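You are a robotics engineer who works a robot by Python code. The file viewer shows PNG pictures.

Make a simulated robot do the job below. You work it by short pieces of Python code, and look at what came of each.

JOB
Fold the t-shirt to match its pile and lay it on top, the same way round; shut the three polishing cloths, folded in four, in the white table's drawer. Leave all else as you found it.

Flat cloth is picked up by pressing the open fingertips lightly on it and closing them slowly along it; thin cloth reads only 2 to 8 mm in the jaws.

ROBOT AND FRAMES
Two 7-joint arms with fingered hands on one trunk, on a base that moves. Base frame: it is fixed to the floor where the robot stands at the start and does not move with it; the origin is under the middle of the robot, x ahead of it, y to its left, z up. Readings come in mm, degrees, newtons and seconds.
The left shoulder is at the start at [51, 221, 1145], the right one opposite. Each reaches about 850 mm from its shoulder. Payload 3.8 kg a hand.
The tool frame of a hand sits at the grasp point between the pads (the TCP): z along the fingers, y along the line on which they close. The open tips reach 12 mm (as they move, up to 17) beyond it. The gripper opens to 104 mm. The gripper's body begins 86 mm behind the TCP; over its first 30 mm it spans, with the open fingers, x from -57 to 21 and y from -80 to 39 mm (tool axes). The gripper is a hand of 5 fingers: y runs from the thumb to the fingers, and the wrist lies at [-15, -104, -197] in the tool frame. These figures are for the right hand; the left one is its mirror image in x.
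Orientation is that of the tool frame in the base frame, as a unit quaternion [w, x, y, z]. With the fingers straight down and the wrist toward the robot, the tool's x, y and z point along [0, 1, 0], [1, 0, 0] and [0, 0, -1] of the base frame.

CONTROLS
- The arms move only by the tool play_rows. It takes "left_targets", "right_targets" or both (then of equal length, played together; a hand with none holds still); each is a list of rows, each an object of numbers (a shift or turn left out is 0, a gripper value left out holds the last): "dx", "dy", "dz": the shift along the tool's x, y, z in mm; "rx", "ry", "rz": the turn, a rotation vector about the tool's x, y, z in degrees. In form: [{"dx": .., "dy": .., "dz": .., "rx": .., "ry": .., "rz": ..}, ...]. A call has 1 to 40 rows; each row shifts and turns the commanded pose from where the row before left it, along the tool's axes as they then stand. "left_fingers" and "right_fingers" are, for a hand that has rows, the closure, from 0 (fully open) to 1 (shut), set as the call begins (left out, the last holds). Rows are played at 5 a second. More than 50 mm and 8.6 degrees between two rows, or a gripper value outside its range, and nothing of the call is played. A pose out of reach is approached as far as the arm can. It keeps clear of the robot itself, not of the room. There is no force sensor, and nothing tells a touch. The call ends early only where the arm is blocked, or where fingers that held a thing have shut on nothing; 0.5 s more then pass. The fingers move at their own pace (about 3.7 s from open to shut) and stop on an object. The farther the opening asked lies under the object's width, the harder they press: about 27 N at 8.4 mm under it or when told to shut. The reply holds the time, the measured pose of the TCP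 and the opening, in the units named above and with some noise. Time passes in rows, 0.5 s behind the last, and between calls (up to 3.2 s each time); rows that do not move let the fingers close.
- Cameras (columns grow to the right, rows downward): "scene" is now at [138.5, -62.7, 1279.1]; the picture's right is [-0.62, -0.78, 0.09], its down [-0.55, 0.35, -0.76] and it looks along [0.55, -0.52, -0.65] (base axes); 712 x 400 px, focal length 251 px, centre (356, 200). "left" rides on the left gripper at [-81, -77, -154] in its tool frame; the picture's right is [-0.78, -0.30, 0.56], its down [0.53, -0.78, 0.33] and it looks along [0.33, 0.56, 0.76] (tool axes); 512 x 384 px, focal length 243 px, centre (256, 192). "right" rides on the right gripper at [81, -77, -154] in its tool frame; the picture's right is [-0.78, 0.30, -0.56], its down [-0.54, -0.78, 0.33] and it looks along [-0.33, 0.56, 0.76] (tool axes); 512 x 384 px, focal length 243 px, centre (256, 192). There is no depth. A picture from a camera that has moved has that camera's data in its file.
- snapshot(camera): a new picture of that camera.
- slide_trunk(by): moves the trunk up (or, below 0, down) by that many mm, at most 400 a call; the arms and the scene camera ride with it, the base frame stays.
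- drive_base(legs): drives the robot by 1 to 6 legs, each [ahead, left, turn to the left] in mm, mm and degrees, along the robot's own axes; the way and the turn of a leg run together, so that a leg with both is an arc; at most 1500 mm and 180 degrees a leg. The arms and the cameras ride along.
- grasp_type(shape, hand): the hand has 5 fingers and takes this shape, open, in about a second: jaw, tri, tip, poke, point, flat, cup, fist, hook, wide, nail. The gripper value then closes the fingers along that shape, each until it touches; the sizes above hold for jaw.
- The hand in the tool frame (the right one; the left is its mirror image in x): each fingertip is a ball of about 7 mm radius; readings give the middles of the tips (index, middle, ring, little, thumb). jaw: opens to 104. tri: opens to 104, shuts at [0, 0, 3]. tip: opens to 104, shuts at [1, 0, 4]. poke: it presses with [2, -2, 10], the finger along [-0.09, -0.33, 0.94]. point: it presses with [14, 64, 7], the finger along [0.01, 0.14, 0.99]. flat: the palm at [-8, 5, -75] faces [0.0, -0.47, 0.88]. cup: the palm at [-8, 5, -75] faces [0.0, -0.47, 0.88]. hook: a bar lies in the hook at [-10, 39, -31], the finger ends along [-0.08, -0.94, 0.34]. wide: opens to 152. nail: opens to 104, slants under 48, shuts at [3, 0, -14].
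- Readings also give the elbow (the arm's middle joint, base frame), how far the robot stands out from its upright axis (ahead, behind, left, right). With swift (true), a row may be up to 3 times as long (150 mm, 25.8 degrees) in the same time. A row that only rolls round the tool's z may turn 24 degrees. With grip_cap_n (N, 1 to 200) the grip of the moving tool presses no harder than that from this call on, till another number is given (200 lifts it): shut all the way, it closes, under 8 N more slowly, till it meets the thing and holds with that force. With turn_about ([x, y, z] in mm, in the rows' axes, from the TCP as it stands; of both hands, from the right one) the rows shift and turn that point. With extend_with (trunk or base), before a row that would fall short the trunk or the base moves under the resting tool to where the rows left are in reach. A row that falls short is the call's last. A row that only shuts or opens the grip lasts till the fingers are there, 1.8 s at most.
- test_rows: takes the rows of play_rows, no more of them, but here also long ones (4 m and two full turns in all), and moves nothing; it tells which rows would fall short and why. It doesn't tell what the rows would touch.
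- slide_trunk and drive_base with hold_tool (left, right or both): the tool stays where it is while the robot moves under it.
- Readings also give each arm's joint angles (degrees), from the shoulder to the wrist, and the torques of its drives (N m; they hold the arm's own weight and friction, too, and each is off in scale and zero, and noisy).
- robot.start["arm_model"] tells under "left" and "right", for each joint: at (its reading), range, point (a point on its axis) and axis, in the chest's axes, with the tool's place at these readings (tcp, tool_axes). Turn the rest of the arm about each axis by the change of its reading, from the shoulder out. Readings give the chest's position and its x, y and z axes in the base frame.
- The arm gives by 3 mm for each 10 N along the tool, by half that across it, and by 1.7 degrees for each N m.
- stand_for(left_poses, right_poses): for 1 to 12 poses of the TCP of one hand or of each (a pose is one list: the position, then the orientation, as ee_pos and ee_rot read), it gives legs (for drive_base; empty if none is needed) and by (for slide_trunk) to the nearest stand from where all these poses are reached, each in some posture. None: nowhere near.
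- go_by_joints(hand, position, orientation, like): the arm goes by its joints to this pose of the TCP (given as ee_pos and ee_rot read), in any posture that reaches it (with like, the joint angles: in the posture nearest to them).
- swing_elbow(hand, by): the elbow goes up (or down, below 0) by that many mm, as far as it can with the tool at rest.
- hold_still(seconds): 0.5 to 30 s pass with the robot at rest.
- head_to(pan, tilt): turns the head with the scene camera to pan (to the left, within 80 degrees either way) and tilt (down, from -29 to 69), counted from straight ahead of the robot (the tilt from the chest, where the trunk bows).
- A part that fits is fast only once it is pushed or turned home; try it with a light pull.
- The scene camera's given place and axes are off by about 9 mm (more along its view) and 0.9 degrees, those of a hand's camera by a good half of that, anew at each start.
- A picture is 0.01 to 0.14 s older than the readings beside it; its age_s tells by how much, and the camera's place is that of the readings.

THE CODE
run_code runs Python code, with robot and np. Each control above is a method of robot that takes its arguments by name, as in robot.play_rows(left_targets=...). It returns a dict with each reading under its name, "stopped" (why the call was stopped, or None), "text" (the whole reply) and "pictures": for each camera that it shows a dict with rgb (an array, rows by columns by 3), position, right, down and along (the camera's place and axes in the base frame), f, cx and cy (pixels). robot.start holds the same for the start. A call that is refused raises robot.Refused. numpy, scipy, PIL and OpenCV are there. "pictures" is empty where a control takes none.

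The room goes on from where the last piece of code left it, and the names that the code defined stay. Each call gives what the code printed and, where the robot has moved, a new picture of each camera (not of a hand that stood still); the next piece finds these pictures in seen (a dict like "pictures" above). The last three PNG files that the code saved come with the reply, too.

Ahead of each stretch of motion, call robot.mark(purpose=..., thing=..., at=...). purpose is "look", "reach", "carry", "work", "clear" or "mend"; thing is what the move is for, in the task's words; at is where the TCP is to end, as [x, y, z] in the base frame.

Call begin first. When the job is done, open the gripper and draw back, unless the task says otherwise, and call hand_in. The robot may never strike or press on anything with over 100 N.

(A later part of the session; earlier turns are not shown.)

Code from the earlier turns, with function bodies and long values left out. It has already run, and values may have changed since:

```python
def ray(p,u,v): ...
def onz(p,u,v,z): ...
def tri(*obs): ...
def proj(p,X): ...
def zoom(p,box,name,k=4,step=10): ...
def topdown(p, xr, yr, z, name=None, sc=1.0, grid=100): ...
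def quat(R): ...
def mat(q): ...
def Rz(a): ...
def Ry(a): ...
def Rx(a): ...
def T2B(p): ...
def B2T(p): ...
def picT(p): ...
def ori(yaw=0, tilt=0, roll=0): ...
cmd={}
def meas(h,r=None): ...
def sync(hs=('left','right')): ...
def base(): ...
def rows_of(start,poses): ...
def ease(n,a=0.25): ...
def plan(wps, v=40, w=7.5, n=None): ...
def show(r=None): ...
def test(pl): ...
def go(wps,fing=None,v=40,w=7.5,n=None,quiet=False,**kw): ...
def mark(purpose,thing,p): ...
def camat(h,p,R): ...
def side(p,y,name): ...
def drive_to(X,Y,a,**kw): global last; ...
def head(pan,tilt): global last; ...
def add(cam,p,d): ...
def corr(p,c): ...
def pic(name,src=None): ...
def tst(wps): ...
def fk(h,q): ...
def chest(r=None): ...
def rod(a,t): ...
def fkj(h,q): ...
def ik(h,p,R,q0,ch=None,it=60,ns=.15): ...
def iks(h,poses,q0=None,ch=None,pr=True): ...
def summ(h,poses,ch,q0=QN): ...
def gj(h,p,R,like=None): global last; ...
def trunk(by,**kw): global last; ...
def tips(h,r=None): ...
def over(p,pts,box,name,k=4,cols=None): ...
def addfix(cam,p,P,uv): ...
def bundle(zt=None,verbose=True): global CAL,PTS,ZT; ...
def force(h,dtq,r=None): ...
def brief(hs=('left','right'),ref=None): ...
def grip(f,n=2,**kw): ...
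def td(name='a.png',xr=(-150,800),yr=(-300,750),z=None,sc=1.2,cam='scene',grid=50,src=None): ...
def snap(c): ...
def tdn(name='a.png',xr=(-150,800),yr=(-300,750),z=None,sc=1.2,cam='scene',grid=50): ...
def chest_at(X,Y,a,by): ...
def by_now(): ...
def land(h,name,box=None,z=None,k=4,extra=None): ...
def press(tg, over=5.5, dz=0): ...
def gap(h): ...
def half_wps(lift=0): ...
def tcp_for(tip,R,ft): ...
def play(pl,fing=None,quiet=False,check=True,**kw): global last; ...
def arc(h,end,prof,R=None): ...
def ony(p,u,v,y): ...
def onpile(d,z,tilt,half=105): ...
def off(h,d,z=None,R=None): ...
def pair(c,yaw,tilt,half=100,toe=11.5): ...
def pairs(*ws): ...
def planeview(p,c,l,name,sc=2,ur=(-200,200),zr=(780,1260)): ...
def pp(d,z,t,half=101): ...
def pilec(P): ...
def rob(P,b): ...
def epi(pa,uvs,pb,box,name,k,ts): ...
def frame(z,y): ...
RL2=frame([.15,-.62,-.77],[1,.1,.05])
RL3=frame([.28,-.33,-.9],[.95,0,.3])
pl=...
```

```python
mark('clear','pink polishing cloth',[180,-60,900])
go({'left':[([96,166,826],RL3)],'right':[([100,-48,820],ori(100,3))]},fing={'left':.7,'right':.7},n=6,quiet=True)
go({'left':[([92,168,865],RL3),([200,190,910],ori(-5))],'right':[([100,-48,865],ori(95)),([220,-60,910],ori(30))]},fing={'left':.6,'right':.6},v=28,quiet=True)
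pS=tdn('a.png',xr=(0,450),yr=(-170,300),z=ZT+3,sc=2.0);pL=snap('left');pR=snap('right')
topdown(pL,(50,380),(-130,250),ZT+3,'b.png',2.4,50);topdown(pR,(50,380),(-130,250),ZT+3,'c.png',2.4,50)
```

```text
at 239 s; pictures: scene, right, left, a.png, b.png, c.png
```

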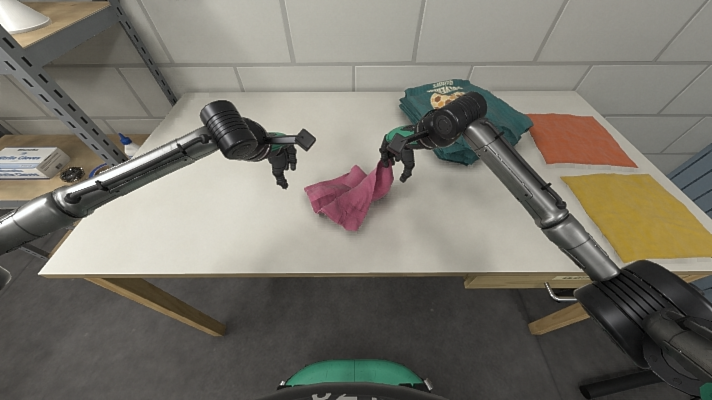

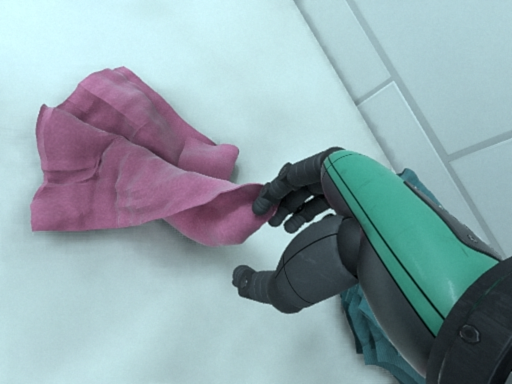

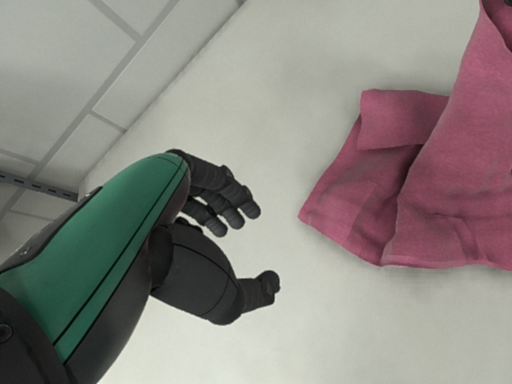

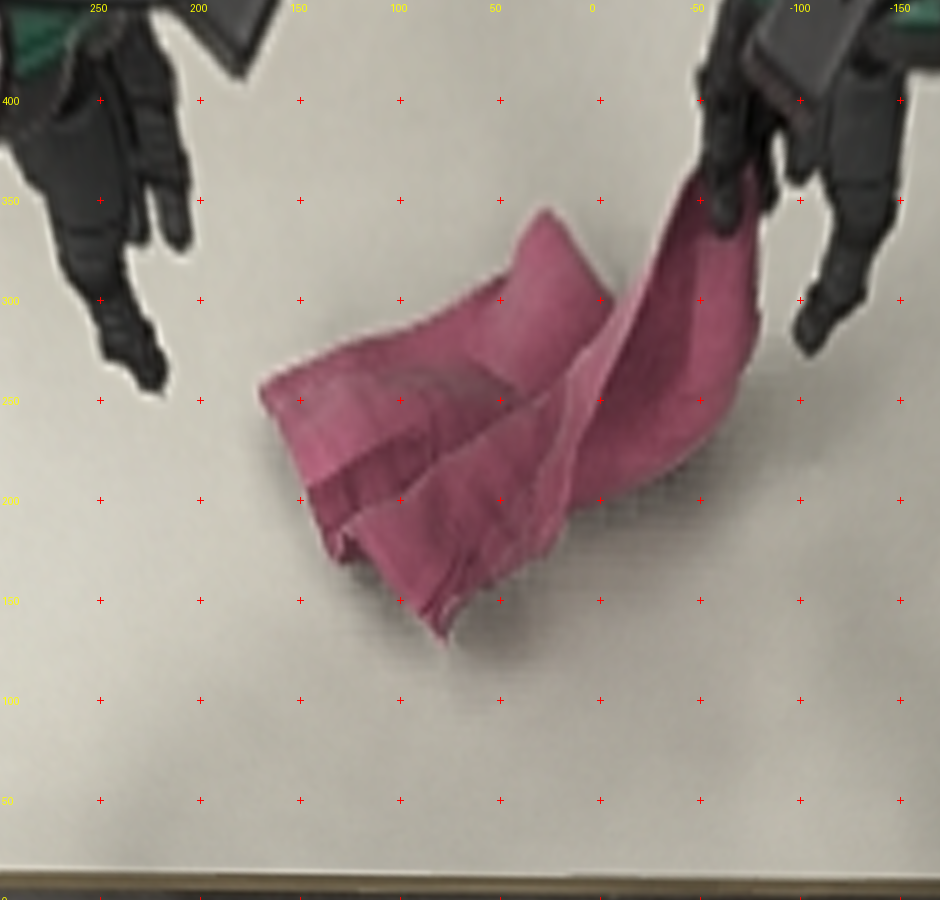

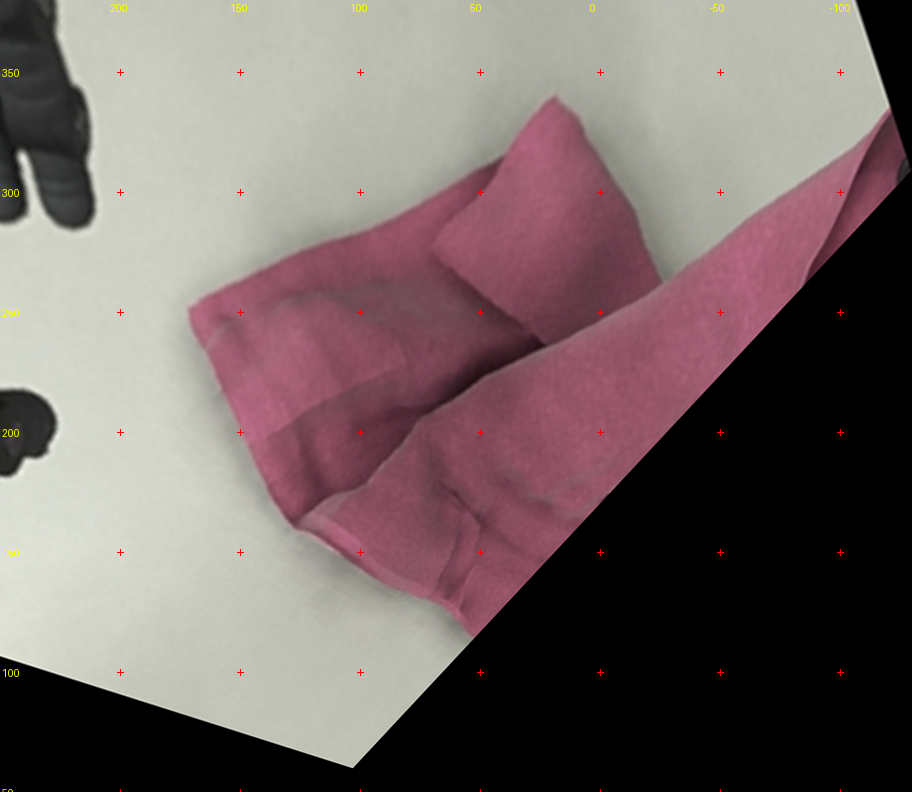

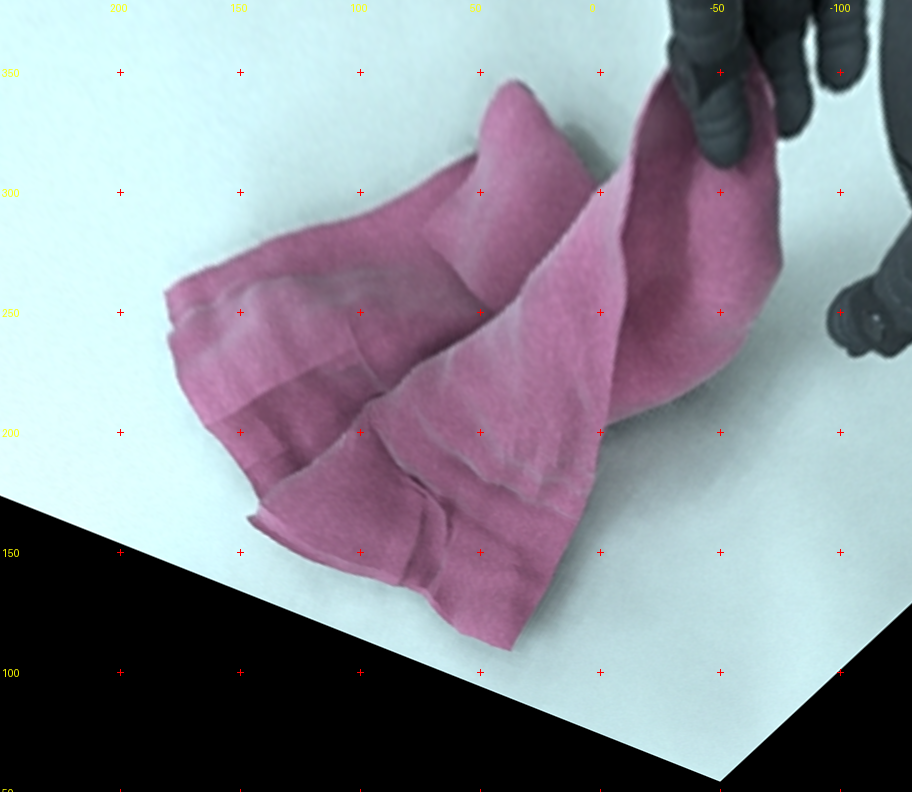

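```python
zoom(pR,(20,50,340,270),'a.png',4);zoom(pS,(290,130,430,245),'b.png',8)
print('nearL',tri((pS,352,232),(pR,32,231)))
print('farL fold',tri((pS,304.5,188),(pR,125,67),(pL,298,215)))
print('farR peak',tri((pS,356,164.5),(pR,238,148),(pL,363,91)))
print(tips('right'))
```

```text
nearL (array([109.4,  37. , 809.1]), [1.0, 1.0])
farL fold (array([247.8, 166.9, 816.5]), [3.1, 4.5, 1.7])
farR peak (array([318.6,  27.4, 831.4]), [2.2, 3.4, 2.1])
[[242.8 -44.3 903.2]
 [250.4 -58.4 905.5]
 [258.7 -72.5 909.6]
 [268.5 -84.7 920.9]
 [195.9 -77.2 906.1]]
at 239 s; pictures: a.png, b.png
```

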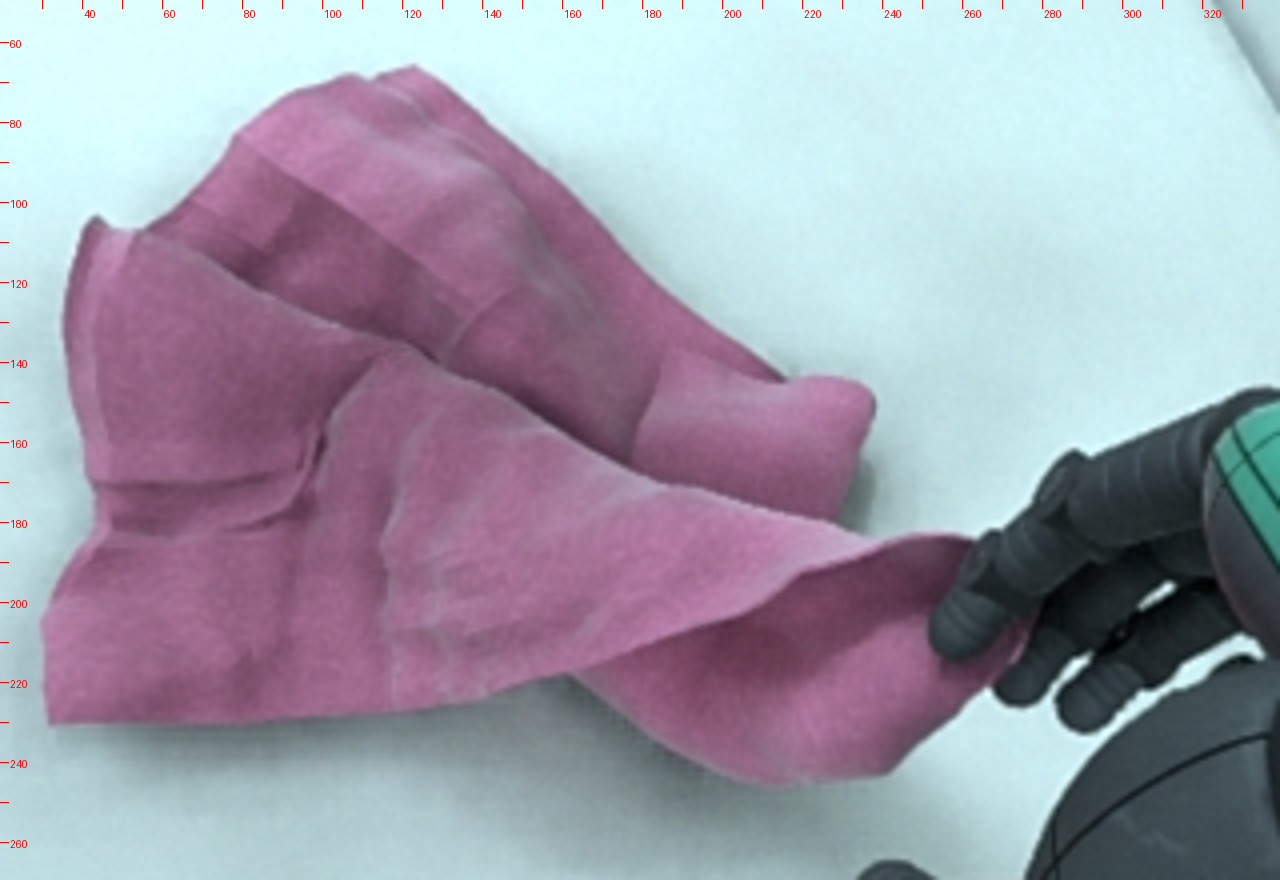

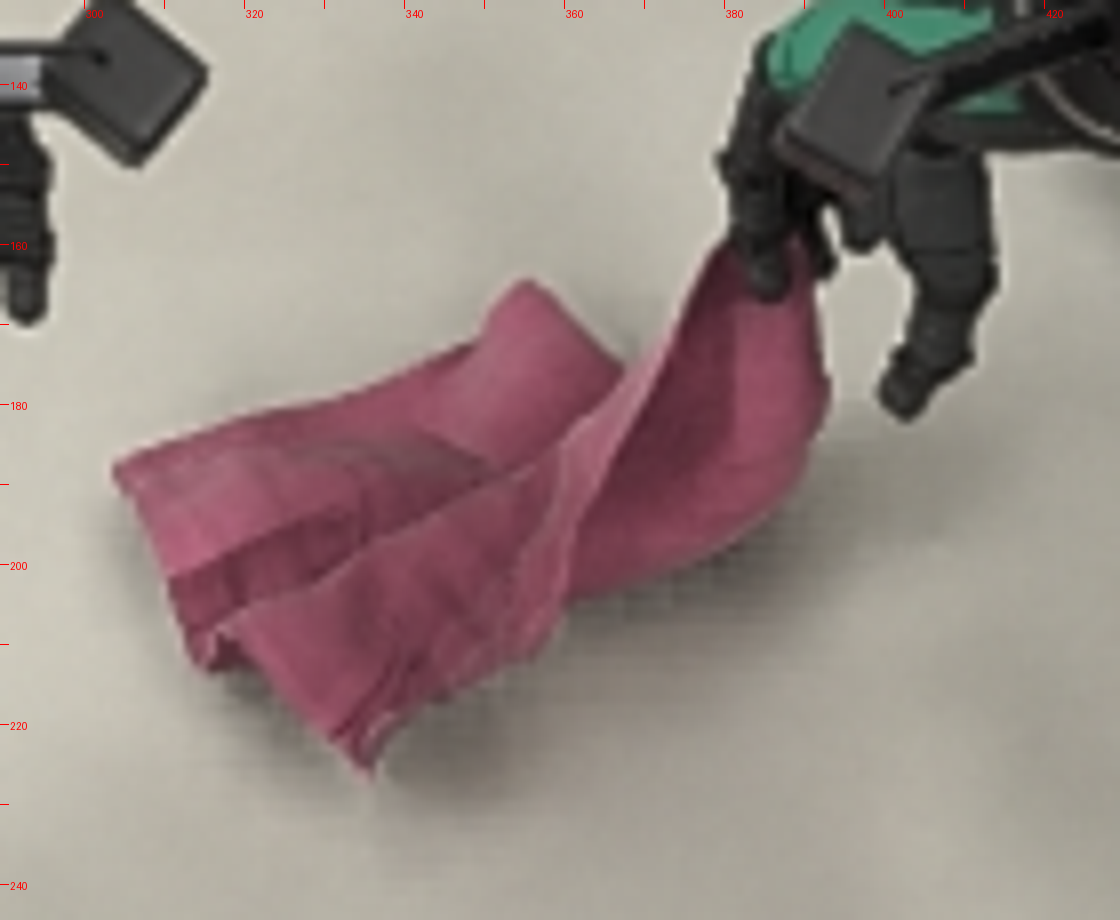

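```python
mark('mend','pink polishing cloth',[130,50,812])
go({'left':[([130,50,850],ori(-15))]},fing={'left':.9},v=25,quiet=True)
pL=land('left','a.png',z=ZT+5)
```

```text
at 242 s; pictures: scene, left, a.png
```

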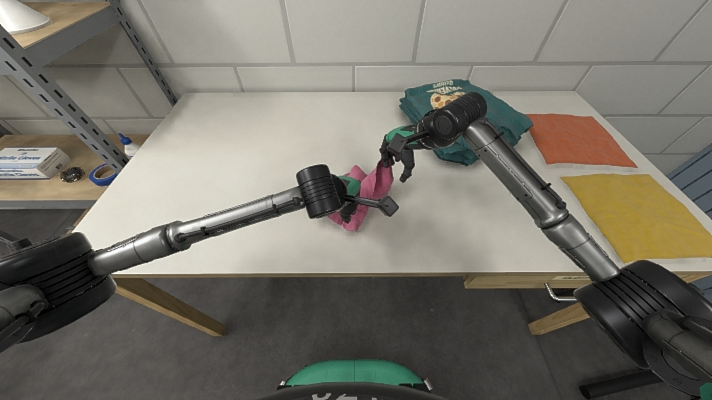

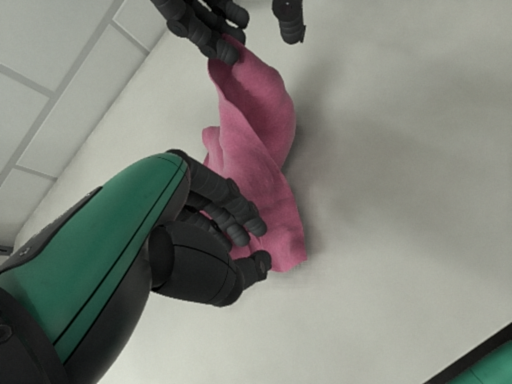

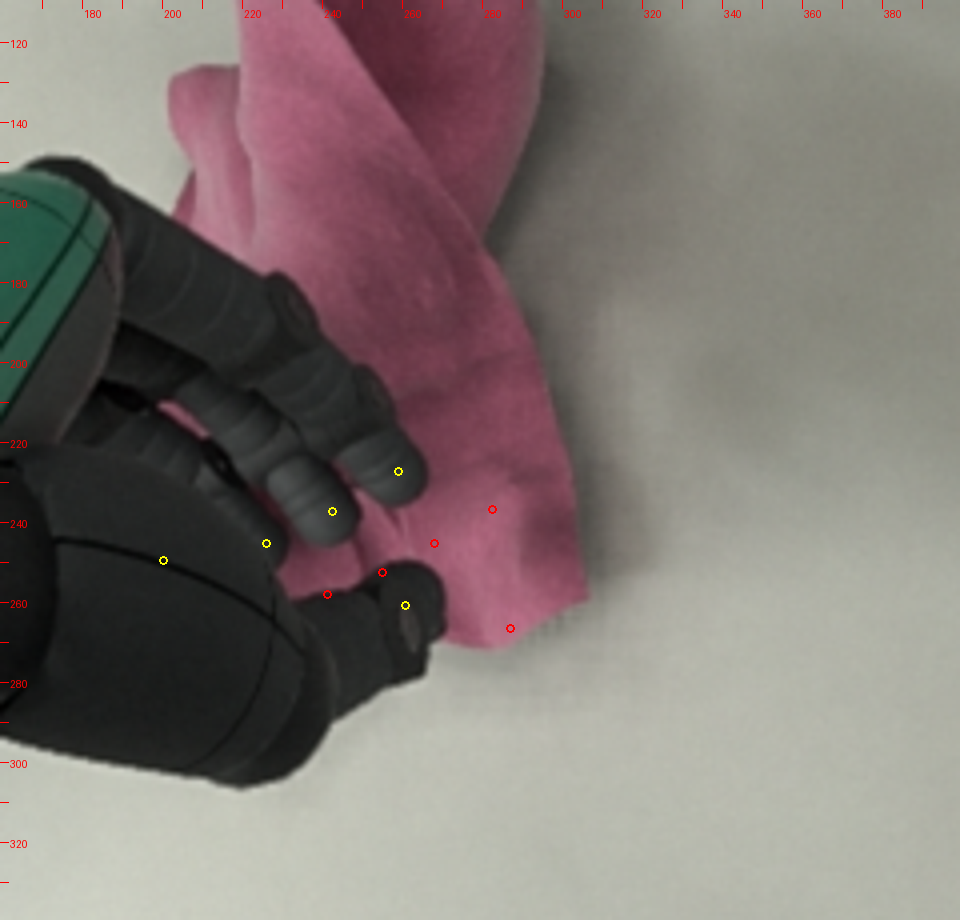

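```python
press({'left':(135,46,ori(-12))},over=4.5,dz=-1)
zl=cmd['left'][0][2]
mark('mend','pink polishing cloth',[100,168,812])
go({'left':[([118,105,zl],ori(-40)),([100,168,zl],ori(-65))],'right':[([160,-75,870],ori(60)),([100,-82,826],ori(90))]},v=22,quiet=True);brief()
pS=tdn('a.png',xr=(0,450),yr=(-170,300),z=ZT+3,sc=2.0);zoom(snap('left'),(200,40,512,330),'b.png',3)
```

```text
pressed by {'left': np.float64(5.0)} {'left': np.float64(812.0)}
l [101.4 162.8 811.1] err [ 1.4 -5.2  4.5] w 9.9 tq [8.45, 3.55, 5.65, 1.56, -0.15, -0.26, -0.19] tipz [3.2, 3.2, 0.6, -11.3, 1.4] 
r [100.6 -84.5 824.8] err [ 0.6 -2.5 -1.2] w 42.8 tq [11.19, 4.22, 5.96, 5.46, 0.6, 0.39, 0.02] tipz [4.0, 3.2, -0.7, -12.0, 2.9]
at 246 s; pictures: scene, right, left, a.png, b.png
```

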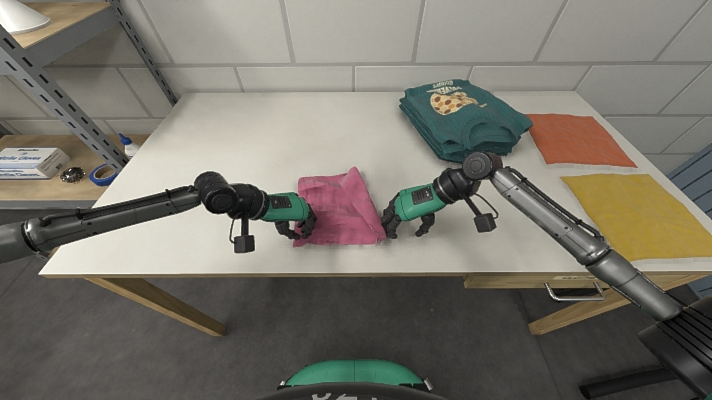

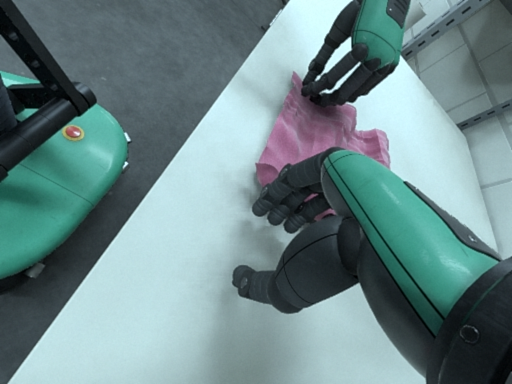

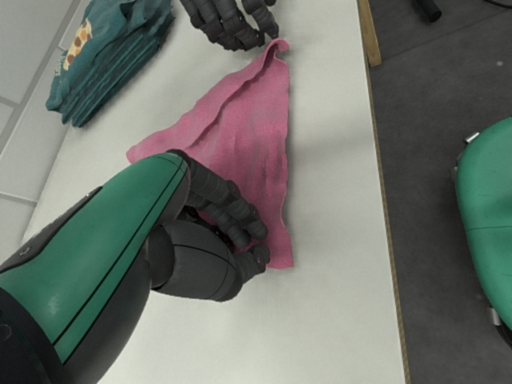

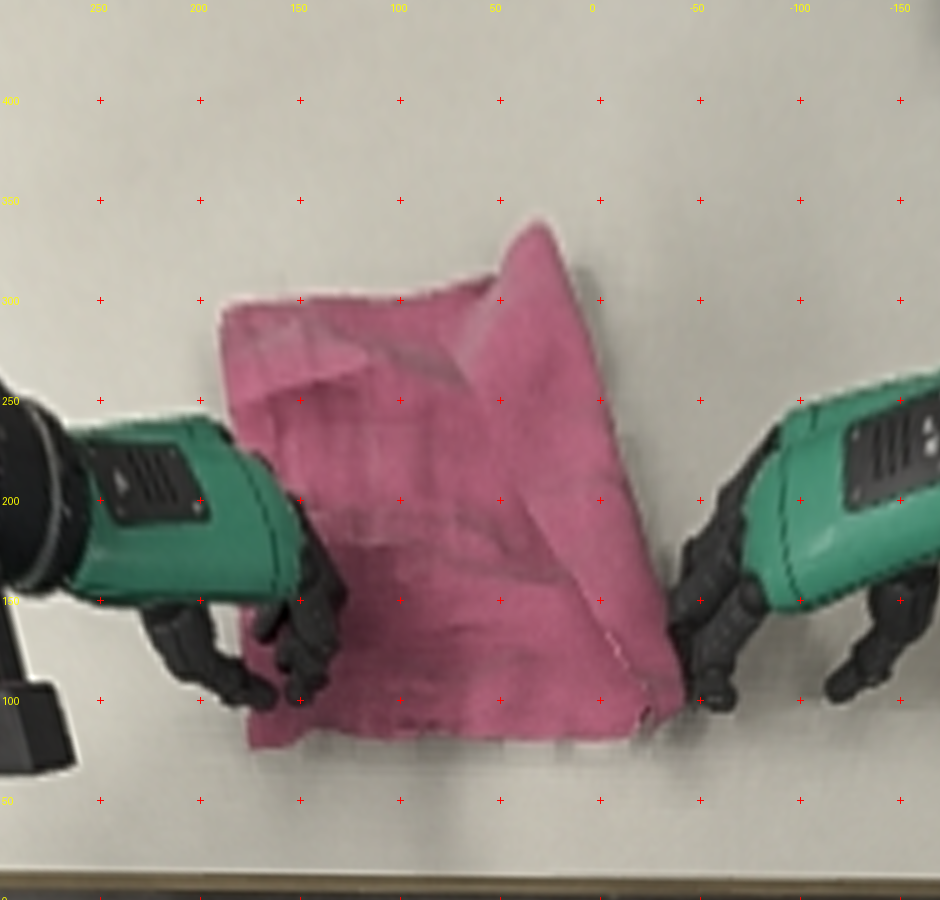

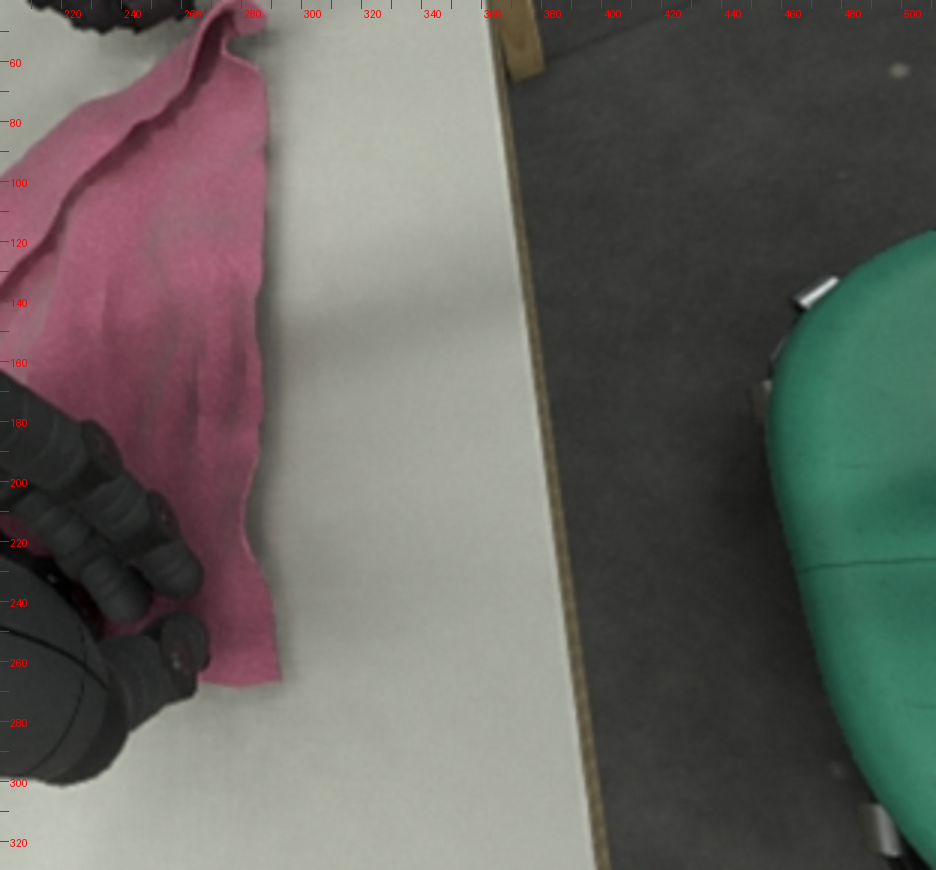

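```python
FT={'right':np.array([-2.5,44,4.]),'left':np.array([2.5,44,4.])}  # between index and middle tips at closure 0.3
TIPZ={'right':811.0,'left':807.7}
def fpose(h,x,y,z,R): return (np.array([x,y,z])-R@FT[h],R)
Rr=ori(106,-18)
mark('work','pink polishing cloth',[206,163,812])
go({'left':[([104,166,835],ori(-68)),([206,166,835],ori(-80,8))],'right':[([120,-75,865],ori(95,-5)),fpose('right',228,76,845,Rr)]},fing={'right':.3},v=26,quiet=True)
press({'left':(206,168,ori(-80,8))},over=6,dz=-1)
mark('work','pink polishing cloth',fpose('right',286,-104,812,Rr)[0])
z=TIPZ['right']-1
go({'right':[fpose('right',229,78,z+6,Rr),fpose('right',233,66,z,Rr),fpose('right',260,-20,z,Rr),fpose('right',283,-100,z,Rr),fpose('right',280,-112,z+45,Rr)]},v=16,quiet=True);brief()
pS=tdn('a.png',xr=(0,450),yr=(-170,300),z=ZT+3,sc=2.0)
```

```text
pressed by {'left': np.float64(7.4)} {'left': np.float64(812.9)}
Traceback (most recent call last):
  File "code86", line 11, in <module>
    go({'right':[fpose('right',229,78,z+6,Rr),fpose('right',233,66,z,Rr),fpose('right',260,-20,z,Rr),fpose('right',283,-100,z,Rr),fpose('right',280,-112,z+45,Rr)]},v=16,quiet=True);brief()
    ~~^^^^^^^^^^^^^^^^^^^^^^^^^^^^^^^^^^^^^^^^^^^^^^^^^^^^^^^^^^^^^^^^^^^^^^^^^^^^^^^^^^^^^^^^^^^^^^^^^^^^^^^^^^^^^^^^^^^^^^^^^^^^^^^^^^^^^^^^^^^^^^^^^^^^^^^^^^^^^^^^^^^^^^^^^^^^^^
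  File "code7", line 71, in go
    def go(wps,fing=None,v=40,w=7.5,n=None,quiet=False,**kw): return play(plan(wps,v,w,n),fing,quiet,**kw)
                                                                     ~~~~^^^^^^^^^^^^^^^^^^^^^^^^^^^^^^^^^
  File "code41", line 11, in play
    raise RuntimeError('NOT PLAYED: '+' '.join(l[:500] for l in t['text'].split('\n') if 'fingertips' not in l))
RuntimeError: NOT PLAYED: right hand would fall short: row 16 (row 16: the arm is stretched; short by 13.0 mm and 0.0 degrees; another posture of the arm reaches the last pose; with extend_with the robot looks for a place from which the rows are in reach)
at 250 s; pictures: scene, right, left
```

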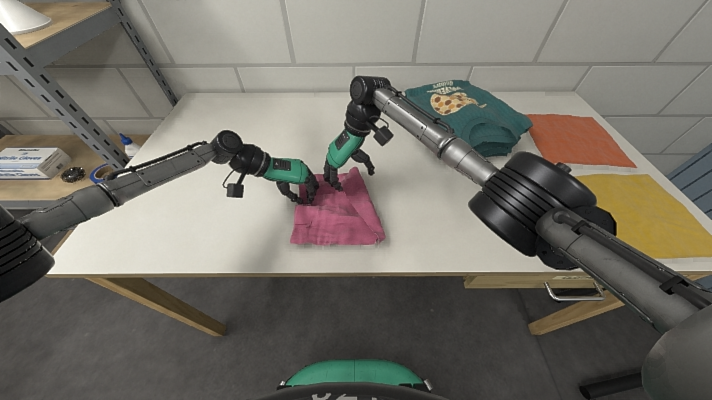

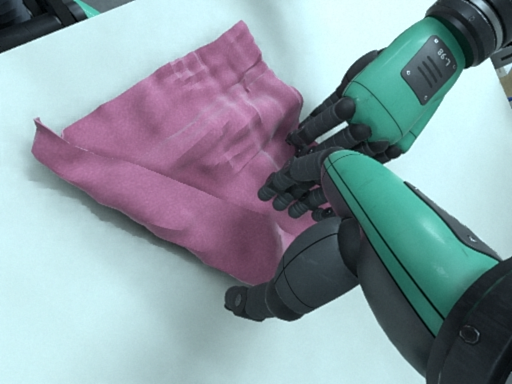

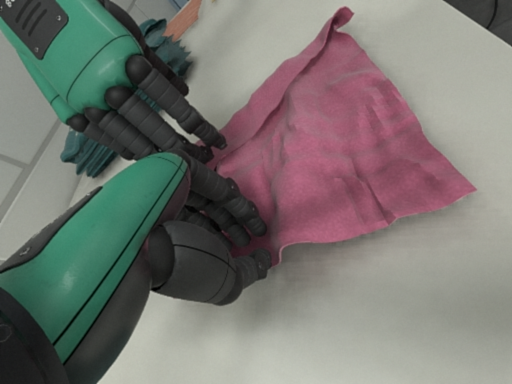

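```python
Rr2=ori(88,-14)
go({'right':[fpose('right',229,78,z+6,Rr),fpose('right',233,66,z,Rr),fpose('right',256,-20,z,ori(95,-16)),fpose('right',268,-98,z,Rr2),fpose('right',255,-108,z+45,Rr2)]},v=16,quiet=True);brief()
pS=tdn('a.png',xr=(0,450),yr=(-170,300),z=ZT+3,sc=2.0)
```

```text
l [208.  164.6 814. ] err [ 2.  -3.4  9.4] w 10.5 tq [8.67, 1.38, 3.06, 0.68, -0.57, 0.07, -0.21] tipz [3.6, 3.8, 0.0, -12.6, 3.6] 
r [ 251.4 -152.1  869.4] err [ 0.3 -2.4 -0.1] w 72.8 tq [17.87, 1.45, 5.18, 4.8, 0.45, 0.14, -0.04] tipz [3.9, 4.1, -0.6, -12.4, 3.1]
at 256 s; pictures: scene, right, a.png
```

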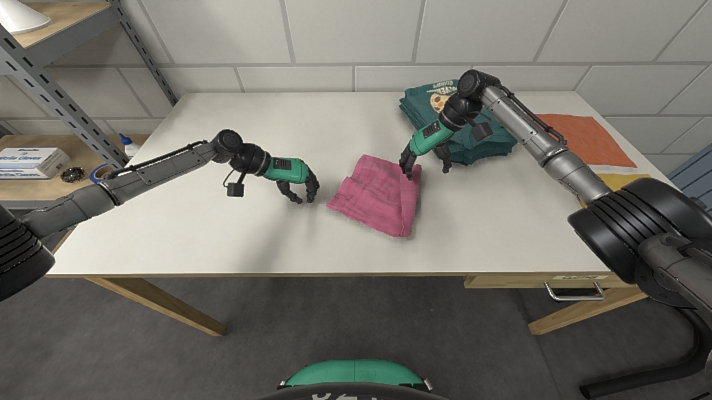

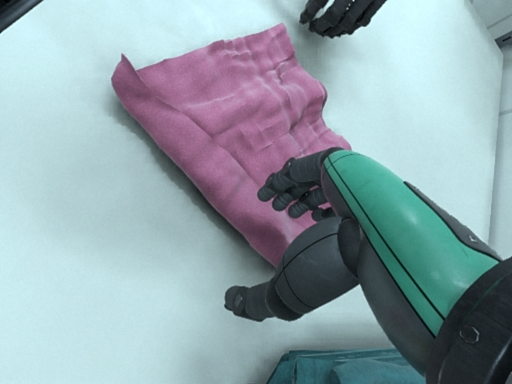

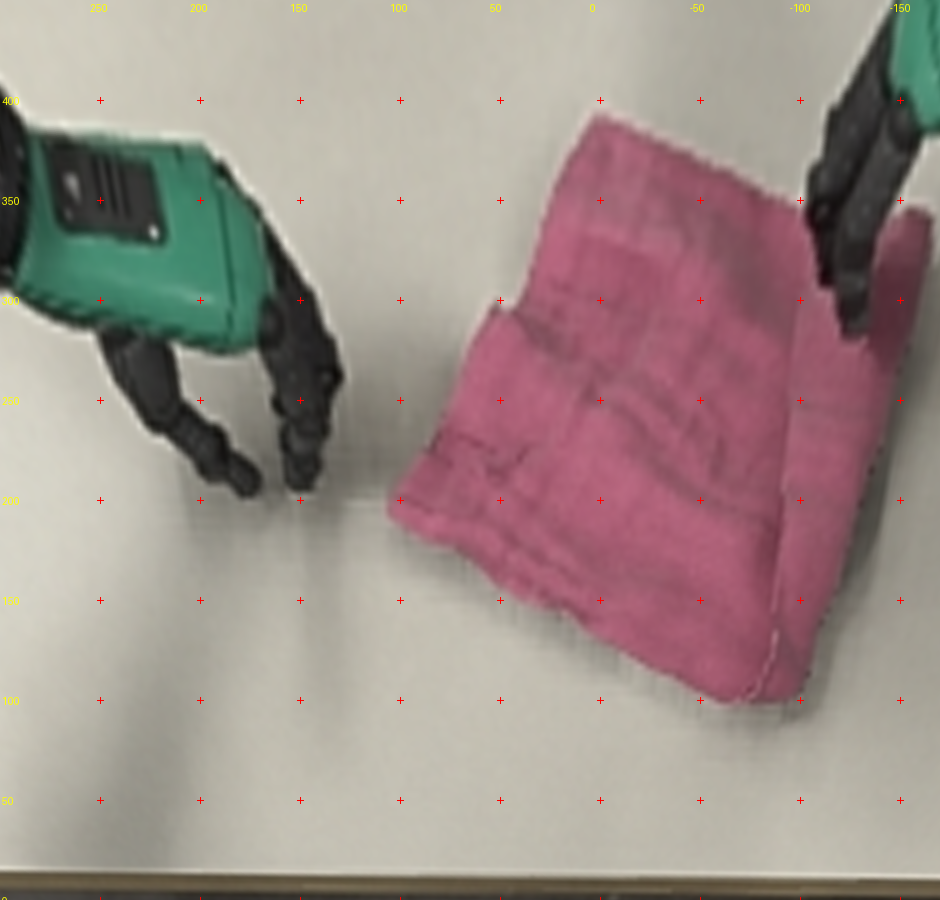

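```python
mark('mend','pink polishing cloth',[240,45,812])
go({'left':[([208,160,845],ori(-75,5)),([240,48,870],ori(-25,0))],'right':[([225,-215,900],ori(70,-5))]},fing={'left':.55},v=26,quiet=True)
pS=snap('scene');pL=snap('left');pR=snap('right')
topdown(pL,(60,440),(-230,150),ZT+3,'a.png',2.4,50);topdown(pR,(60,440),(-230,150),ZT+3,'b.png',2.4,50)
zoom(pR,(60,20,340,260),'c.png',4)
```

```text
Traceback (most recent call last):
  File "code88", line 3, in <module>
    go({'left':[([208,160,845],ori(-75,5)),([240,48,870],ori(-25,0))],'right':[([225,-215,900],ori(70,-5))]},fing={'left':.55},v=26,quiet=True)
    ~~^^^^^^^^^^^^^^^^^^^^^^^^^^^^^^^^^^^^^^^^^^^^^^^^^^^^^^^^^^^^^^^^^^^^^^^^^^^^^^^^^^^^^^^^^^^^^^^^^^^^^^^^^^^^^^^^^^^^^^^^^^^^^^^^^^^^^^^^^
  File "code7", line 71, in go
    def go(wps,fing=None,v=40,w=7.5,n=None,quiet=False,**kw): return play(plan(wps,v,w,n),fing,quiet,**kw)
                                                                          ~~~~^^^^^^^^^^^
  File "code7", line 38, in plan
    seg[i]=max(seg[i],np.linalg.norm(l[i+1][0]-l[i][0])/v,np.degrees(Rot.from_matrix(l[i][1].T@l[i+1][1]).magnitude())/w)
                                     ~^^^^^
IndexError: list index out of range
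at 256 s; pictures: none, as the robot has not moved
```

```python
go({'left':[([208,160,845],ori(-75,5)),([240,48,870],ori(-25,0))],'right':[([245,-165,885],ori(84,-12)),([215,-205,900],ori(70,-5))]},fing={'left':.55},v=26,quiet=True)
pS=snap('scene');pL=snap('left');pR=snap('right')
topdown(pL,(60,440),(-230,150),ZT+3,'a.png',2.4,50);topdown(pR,(60,440),(-230,150),ZT+3,'b.png',2.4,50)
zoom(pR,(100,20,380,240),'c.png',4)
```

```text
at 260 s; pictures: scene, right, left, a.png, b.png, c.png
```

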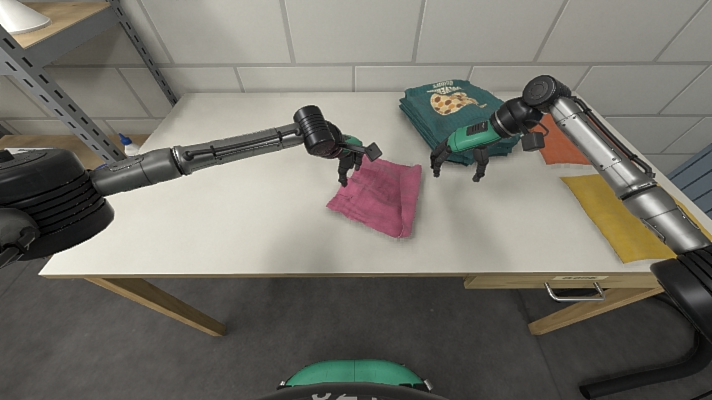

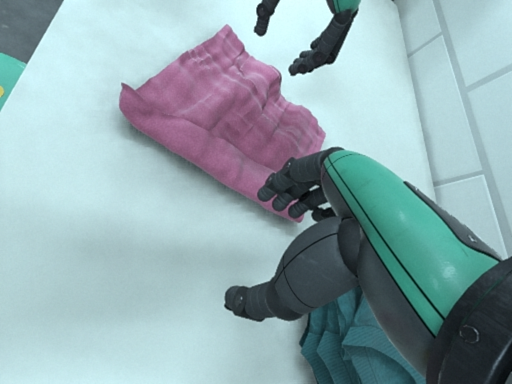

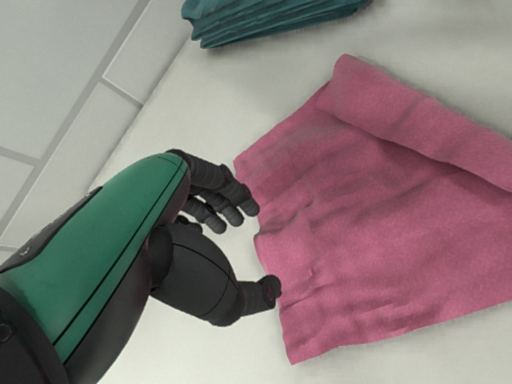

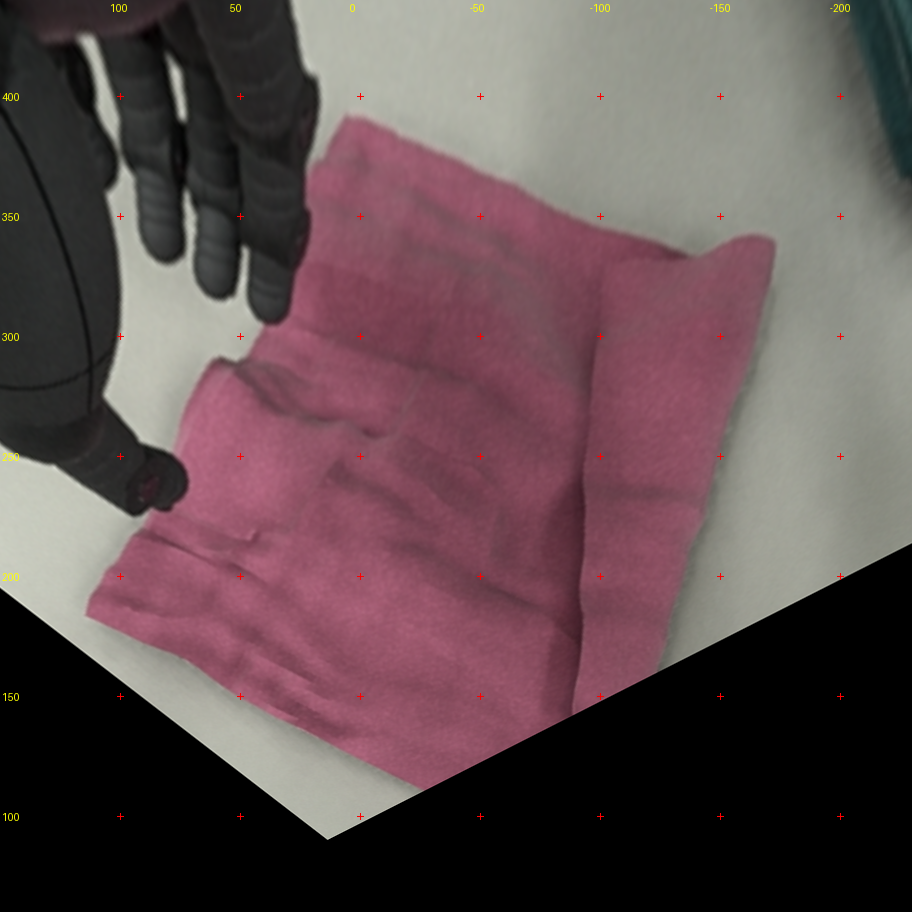

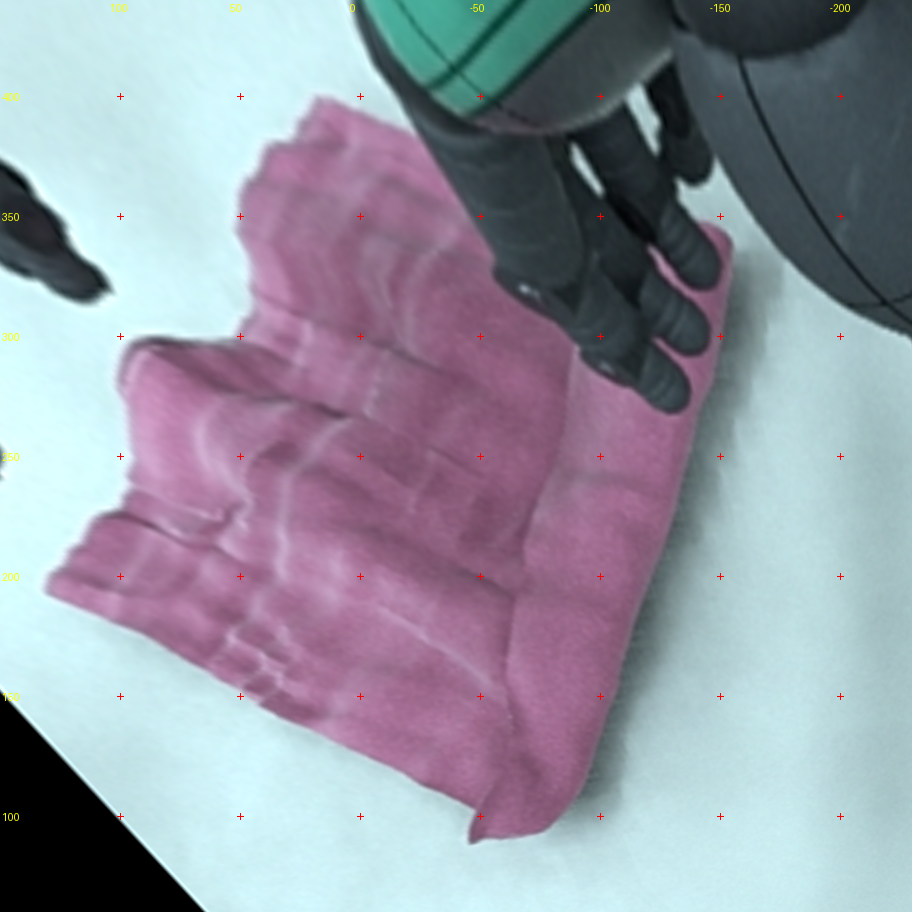

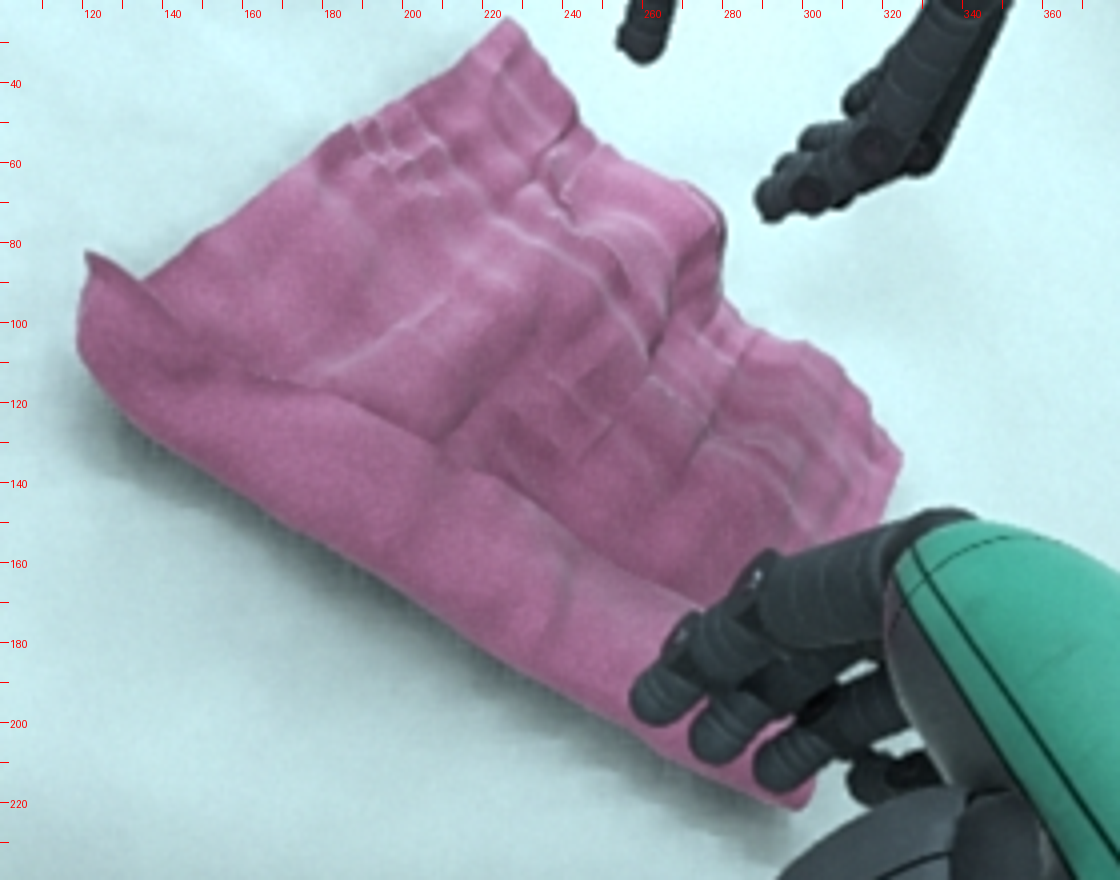

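```python
show()
Rr=ori(70,-9)
mark('work','pink polishing cloth',[245,32,812])
go({'left':[([245,32,838],ori(-62,1))],'right':[fpose('right',256,-66,850,Rr)]},fing={'left':.88},v=22,quiet=True)
press({'left':(245,32,ori(-62,1))},over=7,dz=-1)
z=812.6
mark('work','pink polishing cloth',fpose('right',205,-200,z,Rr)[0])
go({'right':[fpose('right',256,-66,z+6,Rr),fpose('right',253,-76,z+1,Rr),fpose('right',232,-135,z+2,Rr),fpose('right',207,-200,z,Rr),fpose('right',200,-212,z+45,Rr)]},v=15,quiet=True);brief()
pS=tdn('a.png',xr=(40,450),yr=(-260,170),z=ZT+3,sc=2.0)
```

```text
t 259.9 stopped None base [-317.7   45.2    0. ] chest [-327.2   43.1 1220. ] bow 4.2 [-291.0, 165.0] out [630.0, 370.0, 400.0, 480.0]
left [240.   45.1 870.6] err [ 0.  -2.9  0.6] 0.4deg w 46.9 q [72.1, 27.1, -85.8, 87.2, 44.8, -54.7, 45.3] tq [16.14, -1.02, 9.58, 2.58, -0.5, 0.46, -0.15] elb [ -32.8  371.  1116.9]
right [ 215.4 -207.3  898.8] err [ 0.4 -2.3 -1.2] 0.4deg w 72.8 q [45.2, 41.9, -32.0, 79.5, 78.3, -81.5, -54.1] tq [14.67, 5.3, 6.37, 4.82, 0.57, 0.33, -0.03] elb [-120. -361. 1062.]
pressed by {'left': np.float64(7.7)} {'left': np.float64(812.2)}
l [246.7  26.4 810. ] err [ 1.7 -5.6  6.3] w 12.2 tq [10.91, 1.07, 3.42, 1.37, -0.29, -0.73, -0.22] tipz [1.6, 2.4, 0.2, -12.4, -1.4] 
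r [ 184.1 -254.2  865.5] err [ 1.1 -2.8 -2.9] w 71.7 tq [13.75, 6.12, 6.67, 4.3, 0.5, 0.32, -0.06] tipz [4.1, 3.4, -0.6, -12.4, 3.1]
at 268 s; pictures: scene, right, left, a.png
```

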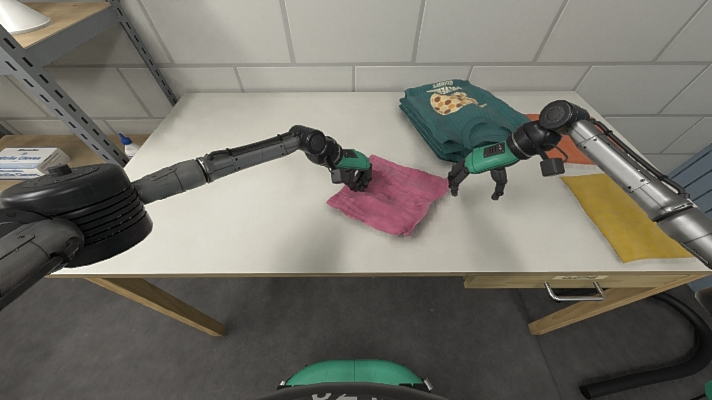

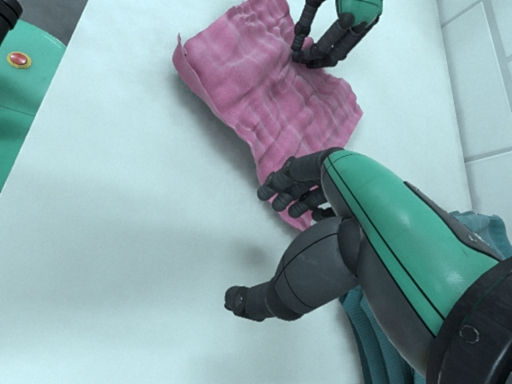

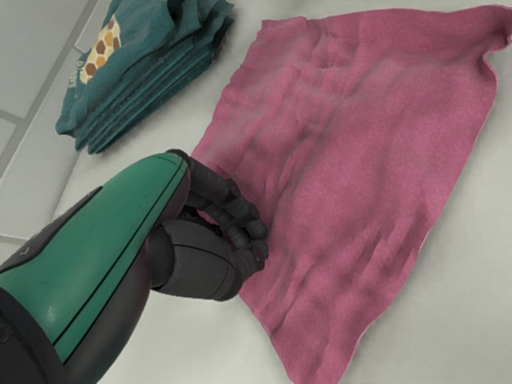

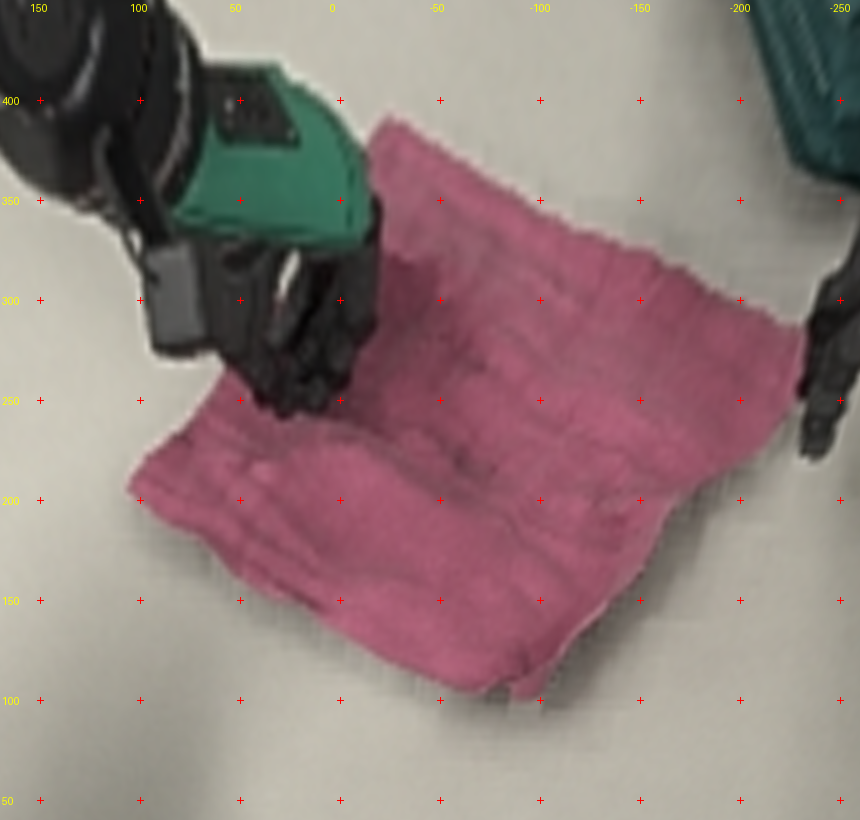

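```python
sync(['right'])
Rr=ori(55,-9);z=812.3
mark('work','pink polishing cloth',fpose('right',70,-160,z,Rr)[0])
go({'right':[fpose('right',165,-130,880,ori(62,-9)),fpose('right',152,-42,850,Rr),fpose('right',150,-44,z+6,Rr),fpose('right',145,-52,z+1,Rr),fpose('right',112,-100,z,Rr),fpose('right',72,-158,z,Rr),fpose('right',75,-170,z+50,Rr)]},v=18,quiet=True);brief()
pS=tdn('a.png',xr=(20,450),yr=(-260,170),z=ZT+3,sc=2.0)
```

```text
l [246.5  26.8 811.2] err [ 1.5 -5.2  7.5] w 8.2 tq [9.9, 0.82, 2.79, 0.15, -0.4, -0.71, -0.23] tipz [2.3, 2.7, 0.3, -11.8, 1.7] 
r [  48.4 -203.5  873.9] err [0.  0.2 0.8] w 72.1 tq [8.59, 7.7, 6.74, 3.06, 0.21, 0.47, -0.01] tipz [4.1, 3.4, -0.6, -12.4, 3.1]
at 275 s; pictures: scene, right, a.png
```

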